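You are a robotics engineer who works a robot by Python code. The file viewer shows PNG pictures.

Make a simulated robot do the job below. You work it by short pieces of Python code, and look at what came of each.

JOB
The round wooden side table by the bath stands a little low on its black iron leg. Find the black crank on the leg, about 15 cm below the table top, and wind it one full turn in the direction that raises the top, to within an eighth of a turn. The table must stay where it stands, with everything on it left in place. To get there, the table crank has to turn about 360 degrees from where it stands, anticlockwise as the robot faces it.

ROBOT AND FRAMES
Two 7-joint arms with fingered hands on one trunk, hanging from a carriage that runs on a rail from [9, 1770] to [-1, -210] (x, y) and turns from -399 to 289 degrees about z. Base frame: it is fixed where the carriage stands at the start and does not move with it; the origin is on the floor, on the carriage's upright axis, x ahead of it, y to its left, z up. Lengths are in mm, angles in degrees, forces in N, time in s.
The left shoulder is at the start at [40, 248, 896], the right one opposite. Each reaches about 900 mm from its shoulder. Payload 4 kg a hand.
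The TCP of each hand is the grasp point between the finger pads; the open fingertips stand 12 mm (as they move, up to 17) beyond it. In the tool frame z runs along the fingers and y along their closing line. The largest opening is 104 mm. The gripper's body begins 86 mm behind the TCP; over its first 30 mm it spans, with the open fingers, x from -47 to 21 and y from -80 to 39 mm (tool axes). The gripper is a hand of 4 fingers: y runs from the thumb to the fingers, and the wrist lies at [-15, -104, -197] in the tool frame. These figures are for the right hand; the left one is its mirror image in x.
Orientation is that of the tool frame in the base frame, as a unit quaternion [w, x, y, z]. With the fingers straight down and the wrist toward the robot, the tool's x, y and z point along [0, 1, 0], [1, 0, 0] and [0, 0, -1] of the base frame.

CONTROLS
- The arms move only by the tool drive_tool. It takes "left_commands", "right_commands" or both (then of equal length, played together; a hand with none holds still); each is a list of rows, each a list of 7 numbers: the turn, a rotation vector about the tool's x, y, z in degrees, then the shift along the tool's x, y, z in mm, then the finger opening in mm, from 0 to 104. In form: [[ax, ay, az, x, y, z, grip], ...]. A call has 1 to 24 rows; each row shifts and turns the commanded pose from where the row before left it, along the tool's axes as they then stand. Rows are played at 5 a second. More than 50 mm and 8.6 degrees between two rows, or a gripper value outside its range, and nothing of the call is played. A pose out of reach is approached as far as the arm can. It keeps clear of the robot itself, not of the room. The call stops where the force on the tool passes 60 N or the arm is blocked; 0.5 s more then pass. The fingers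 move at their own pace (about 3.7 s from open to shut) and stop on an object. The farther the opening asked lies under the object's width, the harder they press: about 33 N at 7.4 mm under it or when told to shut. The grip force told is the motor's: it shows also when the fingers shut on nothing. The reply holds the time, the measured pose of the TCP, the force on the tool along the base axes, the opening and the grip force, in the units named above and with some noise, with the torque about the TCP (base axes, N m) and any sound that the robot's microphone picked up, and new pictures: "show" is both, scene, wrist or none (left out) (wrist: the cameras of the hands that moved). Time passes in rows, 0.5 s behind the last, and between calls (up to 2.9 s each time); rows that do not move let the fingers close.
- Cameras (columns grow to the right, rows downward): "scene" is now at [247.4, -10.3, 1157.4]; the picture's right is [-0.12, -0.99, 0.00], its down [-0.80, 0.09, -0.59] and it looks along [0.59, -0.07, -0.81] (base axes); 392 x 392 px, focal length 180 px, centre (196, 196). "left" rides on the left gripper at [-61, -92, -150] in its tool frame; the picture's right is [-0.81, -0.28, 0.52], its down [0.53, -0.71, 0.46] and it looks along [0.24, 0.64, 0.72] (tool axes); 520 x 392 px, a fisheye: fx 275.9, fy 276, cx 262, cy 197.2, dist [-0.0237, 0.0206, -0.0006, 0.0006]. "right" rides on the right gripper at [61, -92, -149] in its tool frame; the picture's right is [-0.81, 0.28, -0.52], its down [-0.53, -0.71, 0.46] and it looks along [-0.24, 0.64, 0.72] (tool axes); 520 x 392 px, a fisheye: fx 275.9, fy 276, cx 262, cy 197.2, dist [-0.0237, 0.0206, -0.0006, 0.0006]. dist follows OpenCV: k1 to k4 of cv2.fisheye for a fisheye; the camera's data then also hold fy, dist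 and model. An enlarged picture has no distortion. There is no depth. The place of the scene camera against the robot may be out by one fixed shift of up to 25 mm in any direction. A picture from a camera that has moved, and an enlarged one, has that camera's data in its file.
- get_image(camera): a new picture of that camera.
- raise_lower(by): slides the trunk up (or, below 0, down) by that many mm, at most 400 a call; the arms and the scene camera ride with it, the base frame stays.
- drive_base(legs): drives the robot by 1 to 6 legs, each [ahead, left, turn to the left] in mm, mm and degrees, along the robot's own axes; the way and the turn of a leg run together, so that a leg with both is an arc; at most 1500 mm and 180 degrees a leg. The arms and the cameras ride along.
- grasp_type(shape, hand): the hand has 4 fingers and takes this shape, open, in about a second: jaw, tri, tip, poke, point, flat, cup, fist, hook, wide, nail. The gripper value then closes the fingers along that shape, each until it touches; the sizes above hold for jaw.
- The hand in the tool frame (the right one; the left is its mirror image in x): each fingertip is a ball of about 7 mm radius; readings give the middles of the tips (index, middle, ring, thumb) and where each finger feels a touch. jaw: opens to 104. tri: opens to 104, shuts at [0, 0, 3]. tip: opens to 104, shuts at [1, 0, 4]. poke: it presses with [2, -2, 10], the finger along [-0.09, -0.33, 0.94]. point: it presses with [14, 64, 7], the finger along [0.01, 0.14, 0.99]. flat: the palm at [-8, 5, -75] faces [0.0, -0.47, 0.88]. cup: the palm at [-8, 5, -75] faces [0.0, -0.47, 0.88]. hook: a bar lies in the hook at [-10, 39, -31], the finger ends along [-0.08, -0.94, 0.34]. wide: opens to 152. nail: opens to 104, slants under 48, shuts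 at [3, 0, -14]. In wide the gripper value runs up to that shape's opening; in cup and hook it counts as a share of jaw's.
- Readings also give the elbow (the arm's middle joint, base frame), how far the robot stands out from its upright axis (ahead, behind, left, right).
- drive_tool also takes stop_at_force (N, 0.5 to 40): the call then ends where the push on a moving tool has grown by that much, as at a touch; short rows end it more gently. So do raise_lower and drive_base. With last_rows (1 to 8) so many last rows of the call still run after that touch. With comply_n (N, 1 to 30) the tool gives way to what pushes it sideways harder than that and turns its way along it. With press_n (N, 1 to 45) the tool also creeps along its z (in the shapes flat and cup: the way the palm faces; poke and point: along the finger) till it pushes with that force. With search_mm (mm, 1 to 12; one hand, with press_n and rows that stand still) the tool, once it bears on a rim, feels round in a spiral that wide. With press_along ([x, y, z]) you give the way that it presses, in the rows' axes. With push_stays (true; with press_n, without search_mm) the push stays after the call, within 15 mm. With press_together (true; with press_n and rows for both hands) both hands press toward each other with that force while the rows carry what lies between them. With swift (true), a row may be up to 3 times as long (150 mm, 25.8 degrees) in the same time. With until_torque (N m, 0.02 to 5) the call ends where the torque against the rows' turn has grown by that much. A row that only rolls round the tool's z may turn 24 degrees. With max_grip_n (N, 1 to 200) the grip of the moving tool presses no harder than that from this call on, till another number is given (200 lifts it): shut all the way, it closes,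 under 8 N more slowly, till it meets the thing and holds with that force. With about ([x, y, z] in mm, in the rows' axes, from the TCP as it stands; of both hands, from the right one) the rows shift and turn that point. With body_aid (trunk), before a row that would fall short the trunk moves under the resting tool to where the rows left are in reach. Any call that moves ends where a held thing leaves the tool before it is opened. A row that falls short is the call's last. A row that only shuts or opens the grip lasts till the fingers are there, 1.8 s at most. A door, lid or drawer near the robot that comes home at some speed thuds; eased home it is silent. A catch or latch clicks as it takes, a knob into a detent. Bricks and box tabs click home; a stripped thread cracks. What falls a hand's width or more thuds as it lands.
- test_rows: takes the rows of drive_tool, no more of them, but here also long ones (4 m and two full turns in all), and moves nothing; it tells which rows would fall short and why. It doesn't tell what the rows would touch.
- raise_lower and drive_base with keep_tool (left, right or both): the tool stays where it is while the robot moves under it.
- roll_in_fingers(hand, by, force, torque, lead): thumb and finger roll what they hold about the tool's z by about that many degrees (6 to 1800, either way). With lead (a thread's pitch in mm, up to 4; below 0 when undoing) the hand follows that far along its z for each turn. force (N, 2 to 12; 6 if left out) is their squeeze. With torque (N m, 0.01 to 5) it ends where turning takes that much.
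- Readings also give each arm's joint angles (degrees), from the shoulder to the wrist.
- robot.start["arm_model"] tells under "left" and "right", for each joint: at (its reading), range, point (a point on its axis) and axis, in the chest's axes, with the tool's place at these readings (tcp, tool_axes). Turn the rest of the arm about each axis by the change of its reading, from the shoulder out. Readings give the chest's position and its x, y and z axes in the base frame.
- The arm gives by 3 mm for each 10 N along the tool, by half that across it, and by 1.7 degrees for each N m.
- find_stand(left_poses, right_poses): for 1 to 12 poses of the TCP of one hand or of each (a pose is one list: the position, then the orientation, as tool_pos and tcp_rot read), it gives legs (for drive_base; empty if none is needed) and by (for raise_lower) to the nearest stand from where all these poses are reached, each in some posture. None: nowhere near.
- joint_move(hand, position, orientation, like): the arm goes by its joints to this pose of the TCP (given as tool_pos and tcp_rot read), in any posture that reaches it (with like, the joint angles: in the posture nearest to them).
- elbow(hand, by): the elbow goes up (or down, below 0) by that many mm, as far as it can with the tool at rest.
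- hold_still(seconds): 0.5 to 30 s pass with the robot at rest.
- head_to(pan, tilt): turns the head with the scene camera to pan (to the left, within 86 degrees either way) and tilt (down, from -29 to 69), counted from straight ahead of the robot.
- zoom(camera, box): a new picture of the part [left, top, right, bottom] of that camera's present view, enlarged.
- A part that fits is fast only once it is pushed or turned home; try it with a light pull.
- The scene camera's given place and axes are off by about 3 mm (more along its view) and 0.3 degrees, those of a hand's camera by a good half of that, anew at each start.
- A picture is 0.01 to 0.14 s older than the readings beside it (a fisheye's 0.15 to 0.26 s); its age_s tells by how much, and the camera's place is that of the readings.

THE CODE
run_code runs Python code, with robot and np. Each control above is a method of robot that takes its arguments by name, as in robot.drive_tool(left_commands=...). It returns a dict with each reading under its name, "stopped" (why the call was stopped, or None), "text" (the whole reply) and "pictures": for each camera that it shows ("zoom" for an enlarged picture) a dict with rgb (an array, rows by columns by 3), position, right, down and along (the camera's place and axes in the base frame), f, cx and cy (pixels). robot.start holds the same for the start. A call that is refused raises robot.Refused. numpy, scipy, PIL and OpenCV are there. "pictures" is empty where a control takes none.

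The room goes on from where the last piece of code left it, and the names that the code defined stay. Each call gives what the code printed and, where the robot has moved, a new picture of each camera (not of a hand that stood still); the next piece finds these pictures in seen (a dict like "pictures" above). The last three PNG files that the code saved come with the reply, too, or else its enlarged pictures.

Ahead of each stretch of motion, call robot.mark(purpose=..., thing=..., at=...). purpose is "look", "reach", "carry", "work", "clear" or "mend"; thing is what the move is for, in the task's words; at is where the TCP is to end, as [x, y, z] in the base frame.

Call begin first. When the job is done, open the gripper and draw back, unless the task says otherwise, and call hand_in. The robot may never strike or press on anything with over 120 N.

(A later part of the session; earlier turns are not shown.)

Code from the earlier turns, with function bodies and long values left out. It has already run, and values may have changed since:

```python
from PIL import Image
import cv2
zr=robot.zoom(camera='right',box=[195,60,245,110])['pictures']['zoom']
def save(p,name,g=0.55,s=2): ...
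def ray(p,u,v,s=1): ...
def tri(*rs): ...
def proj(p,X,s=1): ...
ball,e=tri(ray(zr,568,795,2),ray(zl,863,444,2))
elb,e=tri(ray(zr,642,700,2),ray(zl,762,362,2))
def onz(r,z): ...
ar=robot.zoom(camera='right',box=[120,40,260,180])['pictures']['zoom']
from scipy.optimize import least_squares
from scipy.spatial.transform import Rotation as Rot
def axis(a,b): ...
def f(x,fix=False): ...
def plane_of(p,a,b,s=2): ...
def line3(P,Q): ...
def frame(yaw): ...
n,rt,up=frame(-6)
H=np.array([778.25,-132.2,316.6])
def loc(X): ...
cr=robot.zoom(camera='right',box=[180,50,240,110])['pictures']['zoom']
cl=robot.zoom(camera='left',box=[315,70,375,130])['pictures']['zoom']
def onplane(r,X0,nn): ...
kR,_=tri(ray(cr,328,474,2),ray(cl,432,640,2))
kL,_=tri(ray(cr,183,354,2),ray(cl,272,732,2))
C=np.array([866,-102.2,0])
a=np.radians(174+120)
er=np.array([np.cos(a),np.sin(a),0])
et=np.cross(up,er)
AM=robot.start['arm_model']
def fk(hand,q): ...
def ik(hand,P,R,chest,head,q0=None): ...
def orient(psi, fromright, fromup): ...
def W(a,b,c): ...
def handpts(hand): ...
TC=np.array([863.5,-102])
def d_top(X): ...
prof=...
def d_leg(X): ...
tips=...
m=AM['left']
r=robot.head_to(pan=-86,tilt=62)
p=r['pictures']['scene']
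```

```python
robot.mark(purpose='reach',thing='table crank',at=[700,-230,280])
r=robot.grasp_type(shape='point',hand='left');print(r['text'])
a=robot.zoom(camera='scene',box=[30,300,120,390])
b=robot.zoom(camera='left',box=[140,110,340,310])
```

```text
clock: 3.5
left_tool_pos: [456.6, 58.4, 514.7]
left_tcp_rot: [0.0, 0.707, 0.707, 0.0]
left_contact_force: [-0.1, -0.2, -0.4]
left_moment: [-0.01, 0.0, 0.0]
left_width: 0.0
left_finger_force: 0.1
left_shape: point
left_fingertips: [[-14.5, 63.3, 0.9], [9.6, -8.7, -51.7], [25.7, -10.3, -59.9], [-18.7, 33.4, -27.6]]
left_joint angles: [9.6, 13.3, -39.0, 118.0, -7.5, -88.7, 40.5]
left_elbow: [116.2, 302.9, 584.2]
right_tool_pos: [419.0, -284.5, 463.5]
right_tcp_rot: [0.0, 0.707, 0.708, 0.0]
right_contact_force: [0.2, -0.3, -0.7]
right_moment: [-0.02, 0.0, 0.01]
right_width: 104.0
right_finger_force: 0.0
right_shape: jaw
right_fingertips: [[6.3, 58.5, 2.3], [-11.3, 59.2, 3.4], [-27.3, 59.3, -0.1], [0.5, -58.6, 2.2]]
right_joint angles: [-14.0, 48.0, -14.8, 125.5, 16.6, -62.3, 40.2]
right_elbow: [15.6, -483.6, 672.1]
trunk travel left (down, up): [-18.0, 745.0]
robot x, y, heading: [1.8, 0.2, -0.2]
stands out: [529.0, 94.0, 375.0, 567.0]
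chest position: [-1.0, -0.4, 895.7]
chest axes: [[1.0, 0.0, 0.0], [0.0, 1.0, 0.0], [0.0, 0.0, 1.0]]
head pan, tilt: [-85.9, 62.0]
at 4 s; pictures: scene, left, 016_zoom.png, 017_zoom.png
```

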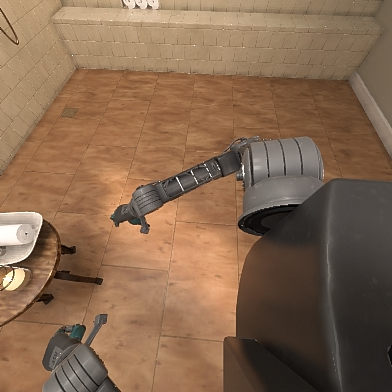

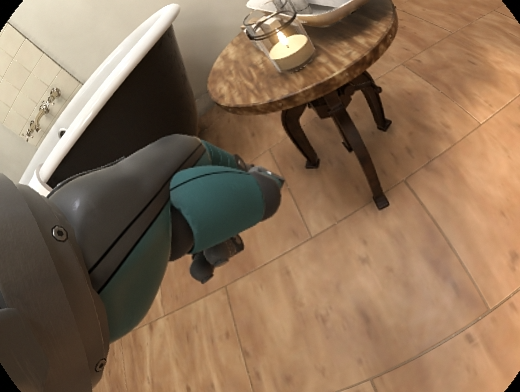

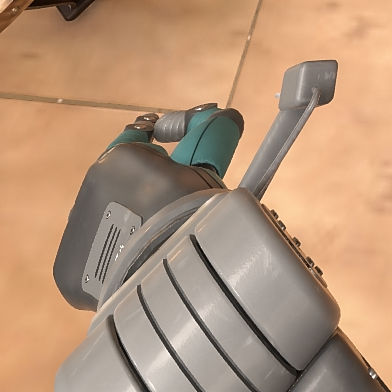

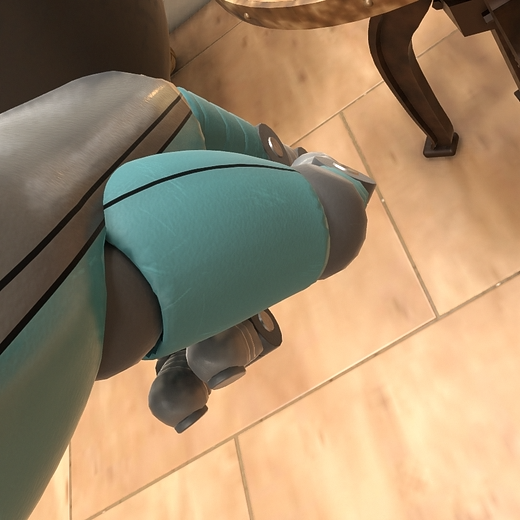

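```python
r=robot.grasp_type(shape='tip',hand='left');print(r['left_fingertips'],r['left_width'])
a=robot.zoom(camera='scene',box=[30,300,120,390])
b=robot.zoom(camera='left',box=[170,130,290,250])
print({k:v for k,v in b['pictures']['zoom'].items() if k!='rgb'})
```

```text
[[-0.7, 57.0, 3.1], [9.3, -3.5, -48.4], [25.5, -7.7, -55.3], [-2.3, -56.1, 2.8]] 97.6
{'position': array([364.5,  -3.1, 664.9]), 'right': array([-0.28, -0.81, -0.52]), 'down': array([-0.71,  0.53, -0.46]), 'along': array([ 0.64,  0.24, -0.73]), 'f': 1126.4, 'cx': 401.4, 'cy': 292.1, 'age_s': 0.157}
at 5 s; pictures: scene, left, 020_zoom.png, 021_zoom.png
```

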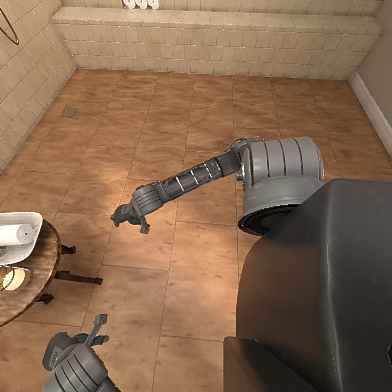

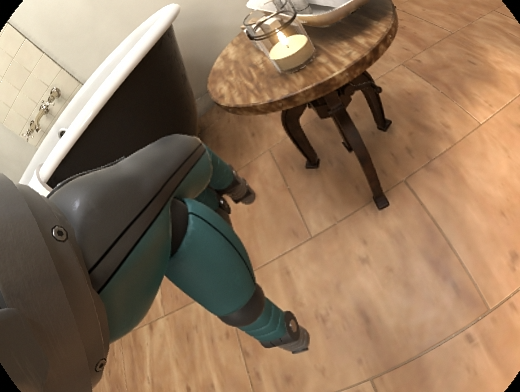

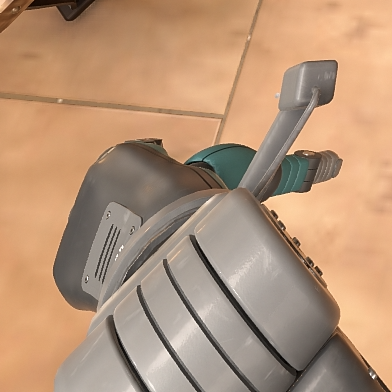

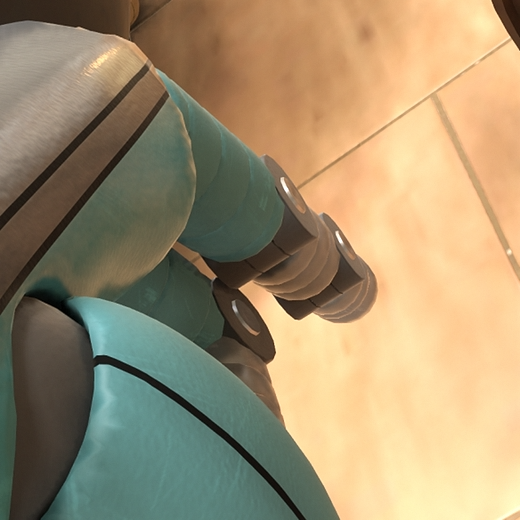

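```python
def Rq(q): return Rot.from_quat([q[1],q[2],q[3],q[0]]).as_matrix()
def qR(R): q=Rot.from_matrix(R).as_quat();return [float(q[3]),*map(float,q[:3])]
st=r
P0=np.array(st['left_tool_pos']);R0=Rq(st['left_tcp_rot']);TIP=np.array(st['left_fingertips'][0])
pb=b['pictures']['zoom']
print('tip px',proj(pb,P0+R0@TIP),'r px',7*pb['f']/((P0+R0@TIP-pb['position'])@pb['along']))
for nm,uv,x in(('DIP',(345,246),-10),('PIP',(293,196),-13),('midPIP',(247,318),1)):
    X=onplane(ray(pb,*uv),P0+R0@[x,0,0],R0[:,0]);print(nm,R0.T@(X-P0))
def handpts(hand='left'):
    L=[(TIP,7),((-2,56,-14),8),((-4,52,-36),9.5),((-8,28,-72),14),((30,26,-75),14),((27,30,-38),10),((10,32,-35),10),((-2,-56,3),8),((-8,-55,-30),11),((-10,-40,-70),18),((14,-10,-98),30),((14,-45,-120),36),((15,-75,-158),45),((15,-104,-197),52),((-61,-92,-149),22)]
    return np.array([l[0] for l in L],float),np.array([l[1] for l in L],float)
HP,HR=handpts()
tips=[W(r_*np.cos(np.radians(a)),r_*np.sin(np.radians(a)),d) for a,r_,d in[(-45,33,8),(0,32,6),(90,30,3),(135,22,0),(180,21,0),(225,23,0),(270,30,6)]]
for psi,fr,fu in((0,0,25),(5,0,22),(10,0,20),(10,-8,20),(20,0,12),(20,-8,15)):
    R=orient(psi,fr,fu);dt=dl=1e9
    for T in tips:
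        X=T+(HP-HP[0])@R.T;dt=min(dt,(d_top(X)-HR).min());dl=min(dl,(d_leg(X)-HR)[2:].min())
    print(psi,fr,fu,'top %.0f leg %.0f'%(dt,dl))
    for cy,hd in((-200,-50),(-200,-60),(-200,-70),(-200,-80)):
        out=[]
        for T in (tips[0],tips[2],tips[6]):
            q,e=ik('left',T-R@TIP,R,np.array([-1,cy,880]),hd);out.append((q.round(),round(e,1)))
        print('   ',cy,hd,out[0],out[1][0][3],out[2][0][3])
R=orient(10,0,20)
print(robot.find_stand(left_poses=[[*map(float,T-R@TIP),*qR(R)] for T in tips])['text'])
```

```text
tip px [344.46 269.57] r px 35.49138745991983
DIP [-10.    42.61 -16.51]
PIP [-13.    36.22 -38.31]
midPIP [  1.    21.07 -36.89]
0 0 25 top 21 leg 29
    -200 -50 (array([ 19.,  -3.,  39.,  52., -90., -47., 169.]), np.float64(35.3)) 62.0 53.0
    -200 -60 (array([ 14.,  -3.,  50.,  59., -90., -45., 169.]), np.float64(28.8)) 69.0 59.0
    -200 -70 (array([ 11.,  -3.,  64.,  63., -90., -41., 169.]), np.float64(24.2)) 73.0 63.0
    -200 -80 (array([  9.,  -2.,  77.,  66., -90., -37., 169.]), np.float64(20.9)) 76.0 66.0
5 0 22 top 19 leg 28
    -200 -50 (array([ 20.,  -6.,  44.,  55., -90., -43., 169.]), np.float64(41.1)) 65.0 56.0
    -200 -60 (array([ 16.,  -5.,  56.,  61., -90., -41., 169.]), np.float64(34.4)) 71.0 62.0
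    -200 -70 (array([ 14.,  -5.,  69.,  66., -90., -37., 169.]), np.float64(29.3)) 75.0 66.0
    -200 -80 (array([ 13.,  -3.,  83.,  68., -90., -33., 169.]), np.float64(25.3)) 77.0 68.0
10 0 20 top 13 leg 27
    -200 -50 (array([ 21.,  -8.,  49.,  58., -90., -40., 169.]), np.float64(43.3)) 67.0 58.0
    -200 -60 (array([ 19.,  -7.,  61.,  64., -90., -37., 169.]), np.float64(36.2)) 73.0 64.0
    -200 -70 (array([ 17.,  -6.,  75.,  68., -90., -33., 169.]), np.float64(30.5)) 77.0 67.0
    -200 -80 (array([ 16.,  -4.,  89.,  70., -90., -28., 169.]), np.float64(25.6)) 79.0 69.0
10 -8 20 top 11 leg 23
    -200 -50 (array([ 18.,  -9.,  49.,  61., -90., -32., 169.]), np.float64(32.0)) 71.0 61.0
    -200 -60 (array([ 15.,  -9.,  62.,  67., -90., -29., 169.]), np.float64(26.1)) 76.0 67.0
    -200 -70 (array([ 15.,  -8.,  76.,  71., -90., -24., 169.]), np.float64(21.3)) 80.0 70.0
    -200 -80 (array([ 14.,  -6.,  90.,  72., -90., -19., 169.]), np.float64(17.1)) 82.0 71.0
20 0 12 top 6 leg 25
    -200 -50 (array([ 25., -14.,  63.,  64., -90., -28., 169.]), np.float64(54.6)) 73.0 64.0
    -200 -60 (array([ 25., -12.,  76.,  69., -90., -24., 169.]), np.float64(46.9)) 78.0 69.0
    -200 -70 (array([ 25.,  -9.,  89.,  73., -90., -19., 169.]), np.float64(39.8)) 81.0 72.0
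    -200 -80 (array([  -9.,   57.,  -45.,   62.,    7.,  -78., -110.]), np.float64(0.0)) 78.0 61.0
20 -8 15 top 2 leg 21
    -200 -50 (array([ 23., -14.,  62.,  65., -90., -23., 169.]), np.float64(33.5)) 74.0 65.0
    -200 -60 (array([ 22., -13.,  75.,  70., -90., -19., 169.]), np.float64(26.5)) 79.0 69.0
    -200 -70 (array([ 23., -10.,  88.,  73., -90., -14., 169.]), np.float64(20.1)) 82.0 72.0
    -200 -80 (array([ 23.,  -6., 102.,  74., -90.,  -9., 169.]), np.float64(14.2)) 84.0 72.0
legs: [[-1.1, -206.4, 0.0], [0.0, 0.0, -90.0]]
by: 0.0
at 7 s; pictures: scene
```

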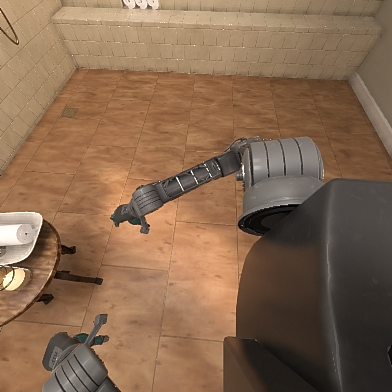

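```python
def overlay(p,pts,name,g=0.7,s=2):
    im=cv2.resize((255*(p['rgb']/255.)**g).astype(np.uint8),None,fx=s,fy=s,interpolation=cv2.INTER_CUBIC)
    for X,rad,col in pts:
        X=np.array(X);d=X-p['position'];dn=d/np.linalg.norm(d);e1=np.cross(dn,p['down']);e1/=np.linalg.norm(e1);e2=np.cross(dn,e1)
        cv2.circle(im,tuple(int(round(v)) for v in proj(p,X,s)),2,col,-1)
        if rad>0:
            c=np.array([proj(p,X+rad*(e1*np.cos(t)+e2*np.sin(t)),s) for t in np.linspace(0,6.283,40)])
            cv2.polylines(im,[c.round().astype(np.int32)],True,col,1)
    Image.fromarray(im).save(name)
t1=robot.zoom(camera='left',box=[250,285,330,365])['pictures']['zoom']
t2=robot.zoom(camera='left',box=[205,155,275,225])['pictures']['zoom']
pts=[(P0+R0@np.array(t),7,(255,0,0)) for t in st['left_fingertips']]
overlay(t1,pts,'t1.png');overlay(t2,pts,'t2.png')
t3=robot.zoom(camera='right',box=[250,150,320,220])['pictures']['zoom']
Pr=np.array(st['right_tool_pos']);Rr=Rq(st['right_tcp_rot'])
overlay(t3,[(Pr+Rr@np.array(t),7,(255,0,0)) for t in st['right_fingertips']],'t3.png')
for psi,fr,fu in((0,0,25),(0,-8,22),(-15,-5,28)):
    R=orient(psi,fr,fu);print(psi,fr,fu)
    for cy,hd in((-205,-50),(-205,-60),(-205,-70),(-205,-80),(-205,-90)):
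        out=[]
        for T in (tips[0],tips[2],tips[6]):
            q,e=ik('left',T-R@TIP,R,np.array([-1,cy,896]),hd,[-9,50,-45,62,7,-78,-100]);out.append((q.round(),round(e,1)))
        print('   ',cy,hd,out[0],out[1][0][3],out[2][0][3])
```

```text
0 0 25
    -205 -50 (array([  36.,   17.,  -81.,   10.,   -0.,  -64., -147.]), np.float64(2.6)) 53.0 10.0
    -205 -60 (array([  23.,   36.,  -64.,   37.,   -5.,  -75., -146.]), np.float64(0.0)) 62.0 38.0
    -205 -70 (array([  15.,   48.,  -69.,   47.,    8.,  -78., -137.]), np.float64(0.0)) 68.0 47.0
    -205 -80 (array([  -3.,   53.,  -52.,   53.,    8.,  -77., -133.]), np.float64(0.0)) 72.0 51.0
    -205 -90 (array([ -16.,   56.,  -49.,   54.,   17.,  -74., -125.]), np.float64(0.0)) 72.0 52.0
0 -8 22
    -205 -50 (array([  29.,   27.,  -71.,   31.,  -17.,  -69., -144.]), np.float64(0.0)) 60.0 32.0
    -205 -60 (array([  20.,   41.,  -69.,   45.,   -9.,  -75., -139.]), np.float64(0.0)) 67.0 45.0
    -205 -70 (array([   9.,   49.,  -64.,   53.,   -3.,  -77., -132.]), np.float64(0.0)) 72.0 52.0
    -205 -80 (array([  -6.,   54.,  -55.,   56.,    1.,  -76., -126.]), np.float64(0.0)) 74.0 55.0
    -205 -90 (array([ -18.,   56.,  -52.,   57.,    9.,  -74., -117.]), np.float64(0.0)) 74.0 55.0
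-15 -5 28
    -205 -50 (array([  35.,   17., -103.,   10.,    8.,  -63., -151.]), np.float64(1.2)) 54.0 10.0
    -205 -60 (array([  25.,   37.,  -81.,   37.,   -3.,  -75., -149.]), np.float64(0.0)) 63.0 36.0
    -205 -70 (array([  12.,   46.,  -71.,   46.,   -1.,  -78., -144.]), np.float64(0.0)) 68.0 45.0
    -205 -80 (array([  -2.,   51.,  -60.,   50.,    2.,  -78., -139.]), np.float64(0.0)) 70.0 48.0
    -205 -90 (array([ -13.,   53.,  -58.,   51.,   10.,  -75., -131.]), np.float64(0.0)) 70.0 48.0
at 10 s; pictures: t1.png, t2.png, t3.png
```

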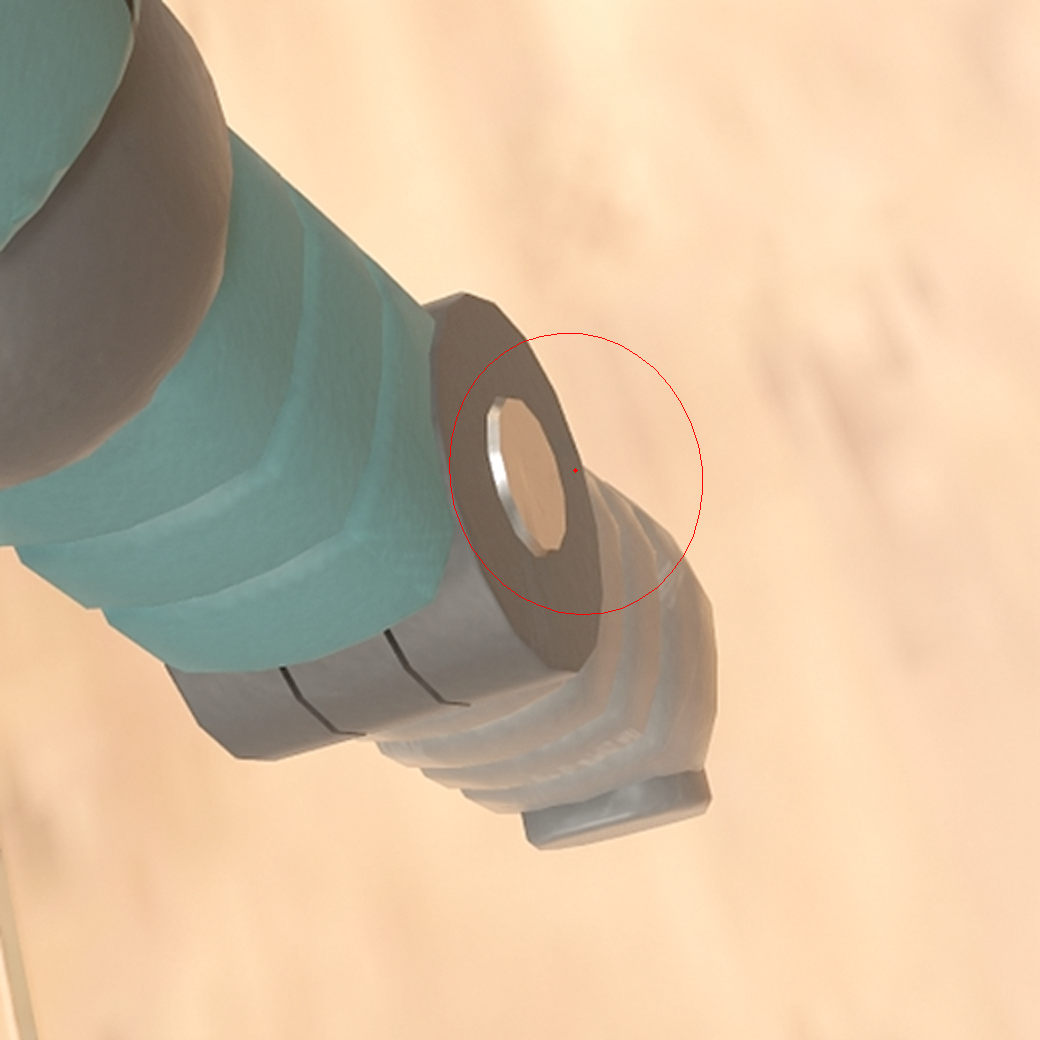

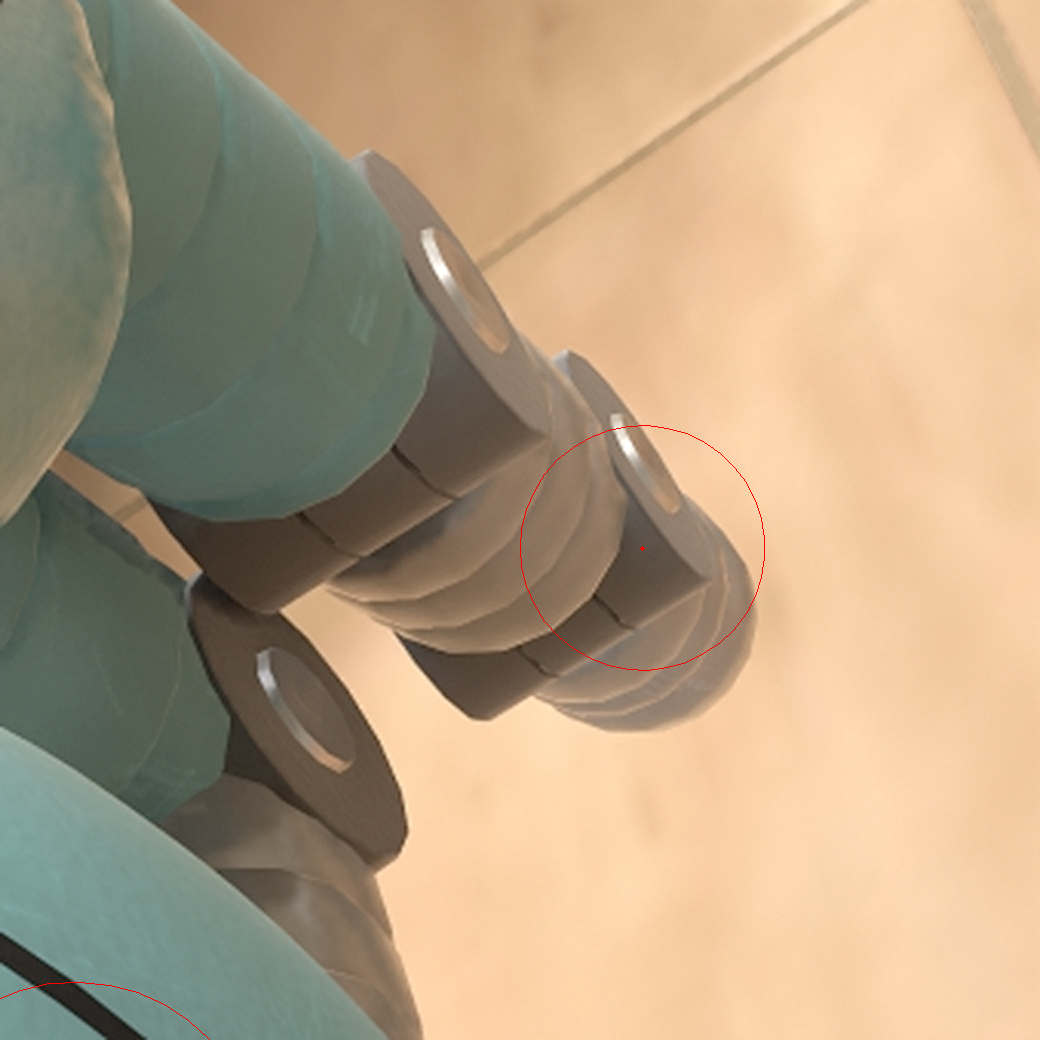

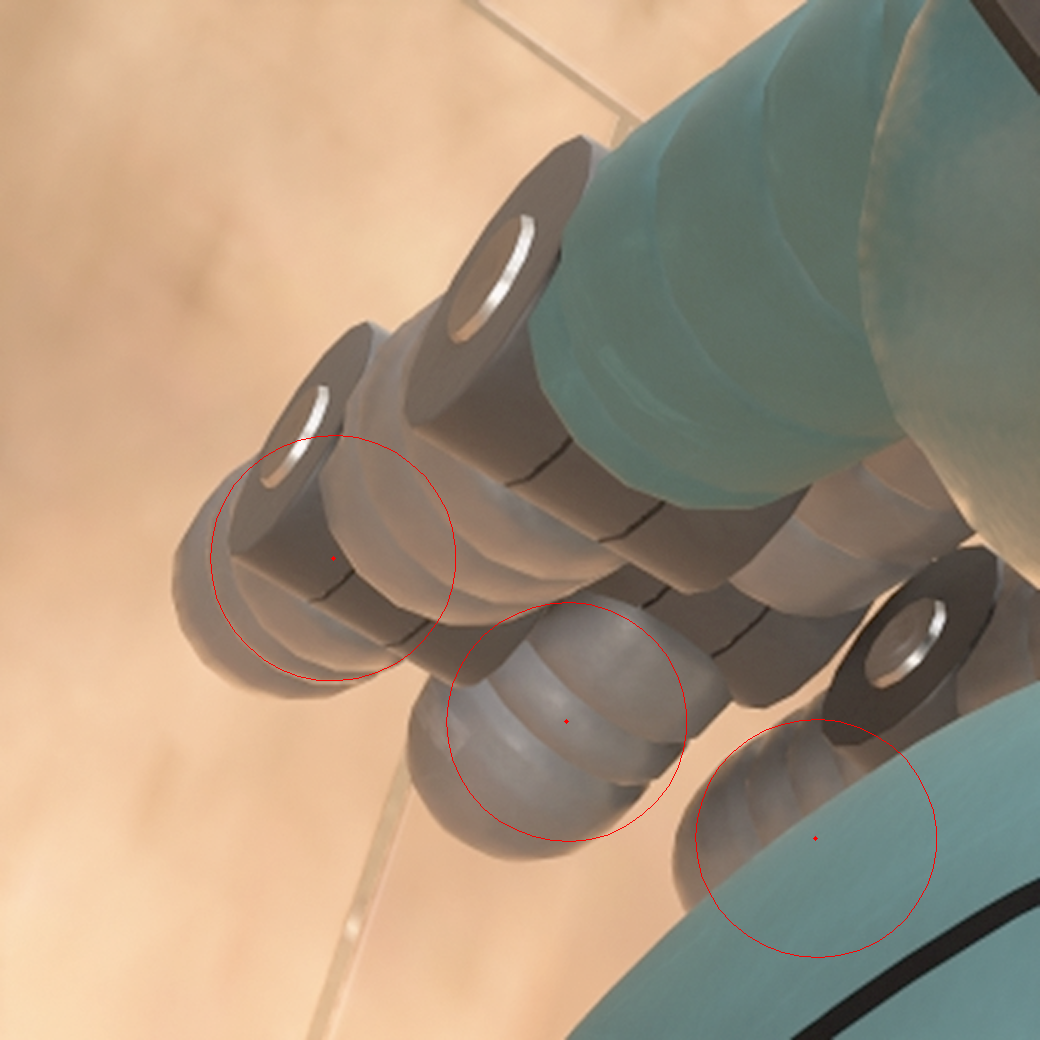

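```python
robot.mark(purpose='reach',thing='table crank',at=[211,-614,515])
r=robot.drive_base(legs=[[-1.1,-204,0],[0,0,-70]]);print(r['stopped'])
r=robot.head_to(pan=82,tilt=52);print(r['text']);st=r
p=r['pictures']['scene'];print({a:b for a,b in p.items() if a!='rgb'})
```

```text
None
clock: 17.8
left_tool_pos: [212.0, -613.2, 514.9]
left_tcp_rot: [0.0, 0.984, 0.177, 0.0]
left_contact_force: [0.4, 0.5, -0.2]
left_moment: [0.0, 0.01, -0.01]
left_width: 96.1
left_finger_force: 0.0
left_shape: tip
left_fingertips: [[-0.7, 57.0, 3.1], [9.1, -4.1, -47.3], [24.3, -6.9, -55.6], [-0.6, -59.4, 1.6]]
left_joint angles: [9.7, 13.3, -39.0, 118.0, -7.5, -88.7, 40.5]
left_elbow: [321.8, -211.4, 585.5]
right_tool_pos: [-122.6, -697.9, 463.5]
right_tcp_rot: [0.0, 0.984, 0.176, 0.0]
right_contact_force: [-0.4, 0.7, 0.5]
right_moment: [-0.01, -0.04, -0.01]
right_width: 104.0
right_finger_force: 0.0
right_shape: jaw
right_fingertips: [[6.3, 58.5, 2.3], [-11.3, 59.2, 3.4], [-27.3, 59.3, -0.1], [0.5, -58.6, 2.2]]
right_joint angles: [-14.0, 48.0, -14.8, 125.6, 16.6, -62.3, 40.2]
right_elbow: [-449.5, -385.5, 671.0]
trunk travel left (down, up): [-18.0, 745.0]
robot x, y, heading: [0.1, -206.7, -69.8]
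stands out: [522.0, 94.0, 375.0, 567.0]
chest position: [-0.8, -204.6, 895.4]
chest axes: [[0.3463, -0.9381, 0.0], [0.9381, 0.3463, 0.0], [0.0, 0.0, 1.0]]
head pan, tilt: [82.1, 52.1]
{'position': array([ 142.4, -336.1, 1160.3]), 'right': array([ 0.21, -0.98,  0.  ]), 'down': array([-0.77, -0.17, -0.61]), 'along': array([ 0.6 ,  0.13, -0.79]), 'f': 180.1, 'cx': 196.0, 'cy': 196.0, 'age_s': 0.018}
at 18 s; pictures: scene, right, left
```

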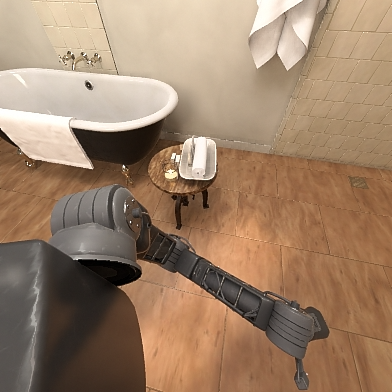

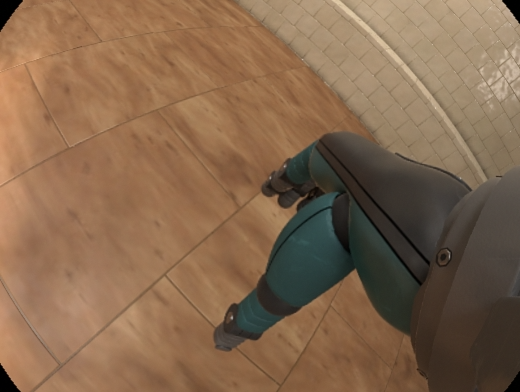

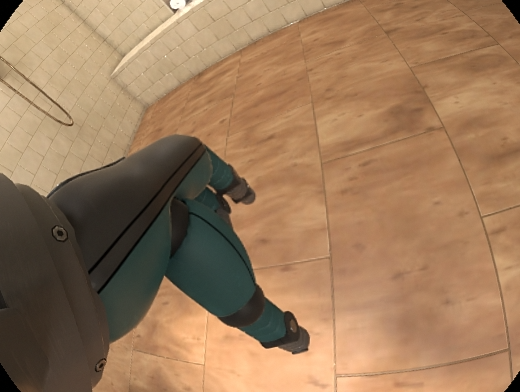

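```python
ref_scene=robot.zoom(camera='scene',box=[130,130,235,235])['pictures']['zoom']
def pose(st): return np.array(st['left_tool_pos']),Rq(st['left_tcp_rot'])
def rows_from(P,R,poses,grip=104):
    rows=[]
    for P2,R2 in poses:
        rows.append([*map(float,np.degrees(Rot.from_matrix(R.T@R2).as_rotvec())),*map(float,R.T@(P2-P)),grip]);P,R=P2,R2
    return rows
RW=orient(0,-4,23)
P0,R0=pose(st);chest=np.array(st['chest position']);hd=-69.8
Tpre=W(26,-22,-70);P1=Tpre-RW@TIP
q0=np.array(st['left_joint angles'])
q1,e=ik('left',P1,RW,chest,hd,[5,45,-55,60,0,-78,-130]);print(q1,e,P1)
rv=Rot.from_matrix(R0.T@RW).as_rotvec();print(np.degrees(np.linalg.norm(rv)))
# path of the wrist, nearly straight, with the hand turning on the way
WR=np.array([15,-104,-197.]);w0=P0+R0@WR;w1=P1+RW@WR;print(w0,w1)
N=24;poses=[];q=q0
c1=w0+np.array([50,0,-190.]);c2=w1+np.array([-130,-30,0.])
for i in range(1,N+1):
    u=i/N;t=0.5*u+0.5*(3*u*u-2*u**3);tr=min(1,t/0.93)
    w=(1-t)**3*w0+3*t*(1-t)**2*c1+3*t*t*(1-t)*c2+t**3*w1
    R=R0@Rot.from_rotvec(rv*tr).as_matrix();P=w-R@WR;poses.append((P,R))
    q,e=ik('left',P,R,chest,hd,q);X=P+HP@R.T
    print(i,P.round(),q.round(),round(e,1),'top %.0f leg %.0f'%((d_top(X)-HR).min(),(d_leg(X)-HR).min()))
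rows=rows_from(P0,R0,poses);A=np.array(rows);print(np.linalg.norm(A[:,:3],axis=1).max(),np.linalg.norm(A[:,3:6],axis=1).max())
print(robot.test_rows(left_commands=rows)['text'])
```

```text
[   2.02   49.32  -58.17   65.93   -3.31  -89.67 -131.94] 4.7097199283080516e-05 [ 693.25 -206.39  295.91]
155.42409229996977
[ 189.82 -510.49  711.9 ] [ 491.31 -276.59  360.27]
1 [ 222. -619.  506.] [  9.  14. -39. 117. -10. -86.  44.] 0.0 top 532 leg 718
2 [ 235. -624.  495.] [  7.  14. -38. 115. -14. -83.  48.] 0.0 top 527 leg 708
3 [ 251. -628.  484.] [  5.  15. -37. 114. -18. -79.  53.] 0.0 top 521 leg 696
4 [ 270. -630.  471.] [  3.  15. -36. 112. -23. -76.  58.] 0.0 top 513 leg 682
5 [ 292. -629.  459.] [  1.  15. -35. 111. -28. -72.  65.] 0.0 top 502 leg 666
6 [ 316. -624.  446.] [ -2.  16. -33. 109. -34. -69.  73.] 0.0 top 490 leg 646
7 [ 342. -615.  434.] [ -4.  16. -31. 107. -40. -67.  82.] 0.0 top 470 leg 622
8 [ 371. -601.  422.] [ -7.  16. -29. 105. -46. -65.  92.] 0.0 top 438 leg 588
9 [ 401. -582.  410.] [ -9.  17. -27. 103. -52. -65. 103.] 0.0 top 403 leg 552
10 [ 431. -559.  398.] [-12.  17. -24. 100. -58. -65. 114.] 0.0 top 366 leg 513
11 [ 462. -532.  387.] [-14.  17. -22.  98. -62. -66. 124.] 0.0 top 328 leg 472
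12 [ 492. -501.  377.] [-16.  17. -19.  95. -66. -68. 135.] 0.0 top 289 leg 428
13 [ 520. -468.  366.] [-17.  17. -16.  92. -68. -70. 145.] 0.0 top 249 leg 385
14 [ 547. -433.  356.] [-19.  16. -13.  90. -69. -72. 154.] 0.0 top 205 leg 340
15 [ 571. -397.  347.] [-20.  14.  -7.  87. -71. -71. 162.] 0.0 top 165 leg 298
16 [ 593. -362.  337.] [-20.   7.   2.  84. -77. -67. 168.] 0.0 top 132 leg 251
17 [ 612. -328.  329.] [-17.  -8.  22.  83. -90. -53. 169.] 7.0 top 110 leg 208
18 [ 628. -297.  321.] [-14. -12.  32.  83. -90. -50. 169.] 16.5 top 98 leg 170
19 [ 642. -269.  313.] [ -9. -15.  41.  82. -90. -46. 169.] 23.7 top 94 leg 136
20 [ 654. -244.  306.] [ -5. -18.  50.  82. -90. -42. 169.] 28.9 top 97 leg 107
21 [ 663. -223.  300.] [  0. -19.  59.  81. -90. -38. 169.] 32.5 top 99 leg 84
22 [ 673. -212.  297.] [  3. -18.  63.  80. -90. -37. 169.] 33.3 top 97 leg 70
23 [ 684. -209.  296.] [  3. -17.  63.  78. -90. -36. 169.] 32.8 top 92 leg 61
24 [ 693. -206.  296.] [  4. -15.  64.  77. -90. -36. 169.] 32.3 top 89 leg 55
8.692216930169627 45.15454510367115
left hand would fall short: row 18, 19, 20, 21, 22, 23, 24 (row 18: joint 7 at its end (1 is at the shoulder); short by 35.0 mm and 8.0 degrees; another posture of the arm reaches the last pose; with body_aid the robot looks for a place from which the rows are in reach)
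left fingertips at the last pose, as now bent (base frame): [[706.0, -151.0, 294.0], [647.0, -203.0, 306.0], [633.0, -203.0, 294.0], [685.0, -265.0, 296.0]]
at 21 s; pictures: scene, 031_zoom.png
```

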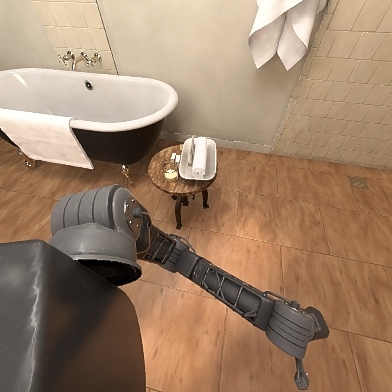

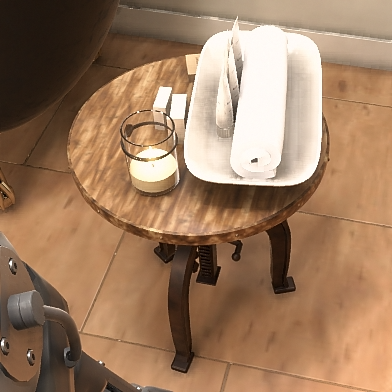

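```python
Rc=Rot.from_euler('z',hd,degrees=True).as_matrix()
for t in np.linspace(0,1,21):
    p_,R_,pts_=fk('left',q0+(q1-q0)*t);P=chest+Rc@p_;R=Rc@R_;X=P+HP@R.T
    dline=np.linalg.norm(np.cross(P-P0,(P1-P0)/np.linalg.norm(P1-P0)))
    print(round(t,2),P.round(),X[0].round(),'off line %.0f top %.0f leg %.0f'%(dline,(d_top(X)-HR).min(),(d_leg(X)-HR).min()),'ball %.0f'%(np.linalg.norm(X-ball,axis=1)-HR-7).min())
```

```text
0.0 [ 212. -613.  515.] [ 231. -666.  512.] off line 1 top 535 leg 725 ball 696
0.05 [ 228. -598.  485.] [ 241. -653.  479.] off line 21 top 532 leg 705 ball 661
0.1 [ 247. -582.  458.] [ 254. -638.  447.] off line 39 top 528 leg 669 ball 625
0.15 [ 267. -565.  433.] [ 269. -620.  416.] off line 54 top 515 leg 634 ball 590
0.2 [ 288. -547.  410.] [ 285. -599.  387.] off line 66 top 484 leg 599 ball 556
0.25 [ 311. -529.  389.] [ 304. -577.  360.] off line 76 top 452 leg 566 ball 522
0.3 [ 335. -510.  371.] [ 325. -553.  335.] off line 83 top 422 leg 534 ball 489
0.35 [ 360. -491.  354.] [ 347. -527.  313.] off line 89 top 393 leg 504 ball 458
0.4 [ 385. -471.  340.] [ 371. -500.  293.] off line 92 top 365 leg 475 ball 428
0.45 [ 410. -452.  328.] [ 396. -472.  276.] off line 93 top 339 leg 448 ball 400
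0.5 [ 436. -432.  317.] [ 422. -443.  263.] off line 92 top 314 leg 423 ball 372
0.55 [ 462. -412.  308.] [ 449. -413.  252.] off line 90 top 290 leg 398 ball 346
0.6 [ 487. -392.  301.] [ 477. -383.  245.] off line 87 top 267 leg 361 ball 320
0.65 [ 513. -371.  295.] [ 506. -353.  241.] off line 82 top 245 leg 319 ball 293
0.7 [ 539. -350.  290.] [ 535. -323.  240.] off line 75 top 224 leg 278 ball 253
0.75 [ 565. -328.  287.] [ 564. -293.  242.] off line 68 top 204 leg 237 ball 213
0.8 [ 591. -306.  285.] [ 593. -263.  247.] off line 58 top 185 leg 196 ball 174
0.85 [ 617. -282.  285.] [ 622. -234.  255.] off line 47 top 167 leg 158 ball 135
0.9 [ 642. -258.  286.] [ 650. -205.  266.] off line 33 top 146 leg 120 ball 98
0.95 [ 668. -233.  290.] [ 678. -178.  279.] off line 18 top 116 leg 85 ball 64
1.0 [ 693. -206.  296.] [ 706. -151.  295.] off line 0 top 89 leg 55 ball 43
at 21 s; pictures: none, as the robot has not moved
```

```python
robot.mark(purpose='reach',thing='table crank',at=[float(v) for v in P1])
r=robot.joint_move(hand='left',position=[float(v) for v in P1],orientation=qR(RW),like=[float(v) for v in q1]);print(r['text']);st=r
```

```text
clock: 25.1
left_tool_pos: [693.4, -205.6, 295.4]
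left_tcp_rot: [0.551, 0.069, 0.83, -0.051]
left_contact_force: [-0.3, 0.4, 0.0]
left_moment: [0.02, 0.02, -0.01]
left_width: 96.1
left_finger_force: 0.0
left_shape: tip
left_fingertips: [[-0.7, 57.0, 3.1], [9.1, -4.1, -47.3], [24.3, -6.9, -55.6], [-0.6, -59.4, 1.6]]
left_joint angles: [2.2, 49.2, -58.6, 65.4, -3.4, -89.5, -131.7]
left_elbow: [469.7, -105.1, 664.9]
right_tool_pos: [-122.8, -696.9, 463.6]
right_tcp_rot: [0.0, 0.984, 0.176, 0.0]
right_contact_force: [-0.3, -0.4, -0.2]
right_moment: [0.02, 0.04, 0.03]
right_width: 104.0
right_finger_force: 0.0
right_shape: jaw
right_fingertips: [[6.3, 58.5, 2.3], [-11.3, 59.2, 3.4], [-27.3, 59.3, -0.1], [0.5, -58.6, 2.2]]
right_joint angles: [-14.0, 48.0, -14.9, 125.5, 16.6, -62.3, 40.2]
right_elbow: [-449.9, -386.9, 673.1]
trunk travel left (down, up): [-18.0, 745.0]
robot x, y, heading: [0.1, -206.7, -69.8]
stands out: [495.0, 94.0, 693.0, 567.0]
chest position: [-0.9, -204.6, 895.6]
chest axes: [[0.3463, -0.9381, 0.0], [0.9381, 0.3463, -0.0001], [0.0001, 0.0, 1.0]]
head pan, tilt: [82.1, 52.1]
at 25 s; pictures: scene, left
```

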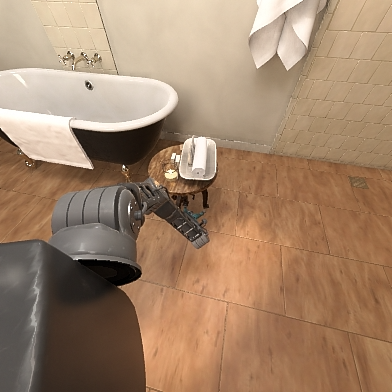

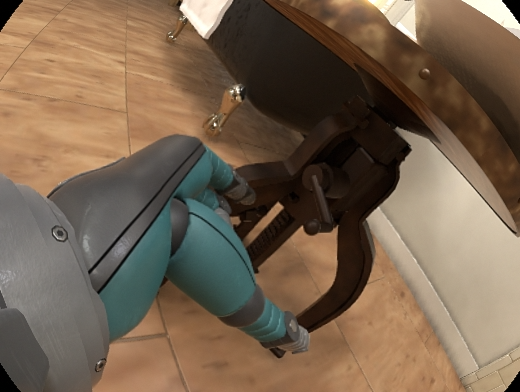

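```python
v1=robot.zoom(camera='left',box=[265,145,360,240])['pictures']['zoom']
v1b=robot.zoom(camera='left',box=[220,70,440,290])['pictures']['zoom']
v1c=robot.zoom(camera='left',box=[250,285,330,365])['pictures']['zoom']
print({k:v for k,v in v1.items() if k!='rgb'})
red=(255,0,0);grn=(0,255,0)
overlay(v1,[(ball,7.3,red),(H,0,red),(elb,0,red),(kR,0,grn),(kL,0,grn)],'v1.png',0.5)
save(v1b,'v1b.png',0.5)
P,R=pose(st)
overlay(v1c,[(P+R@np.array(t),7,red) for t in st['left_fingertips']],'v1c.png')
```

```text
{'position': array([ 566.9, -275.8,  412.9]), 'right': array([ 0.73, -0.4 ,  0.55]), 'down': array([ 0.09, -0.75, -0.66]), 'along': array([ 0.67,  0.53, -0.51]), 'f': 1419.7, 'cx': -15.7, 'cy': 286.1, 'age_s': 0.18}
at 27 s; pictures: v1.png, v1b.png, v1c.png
```

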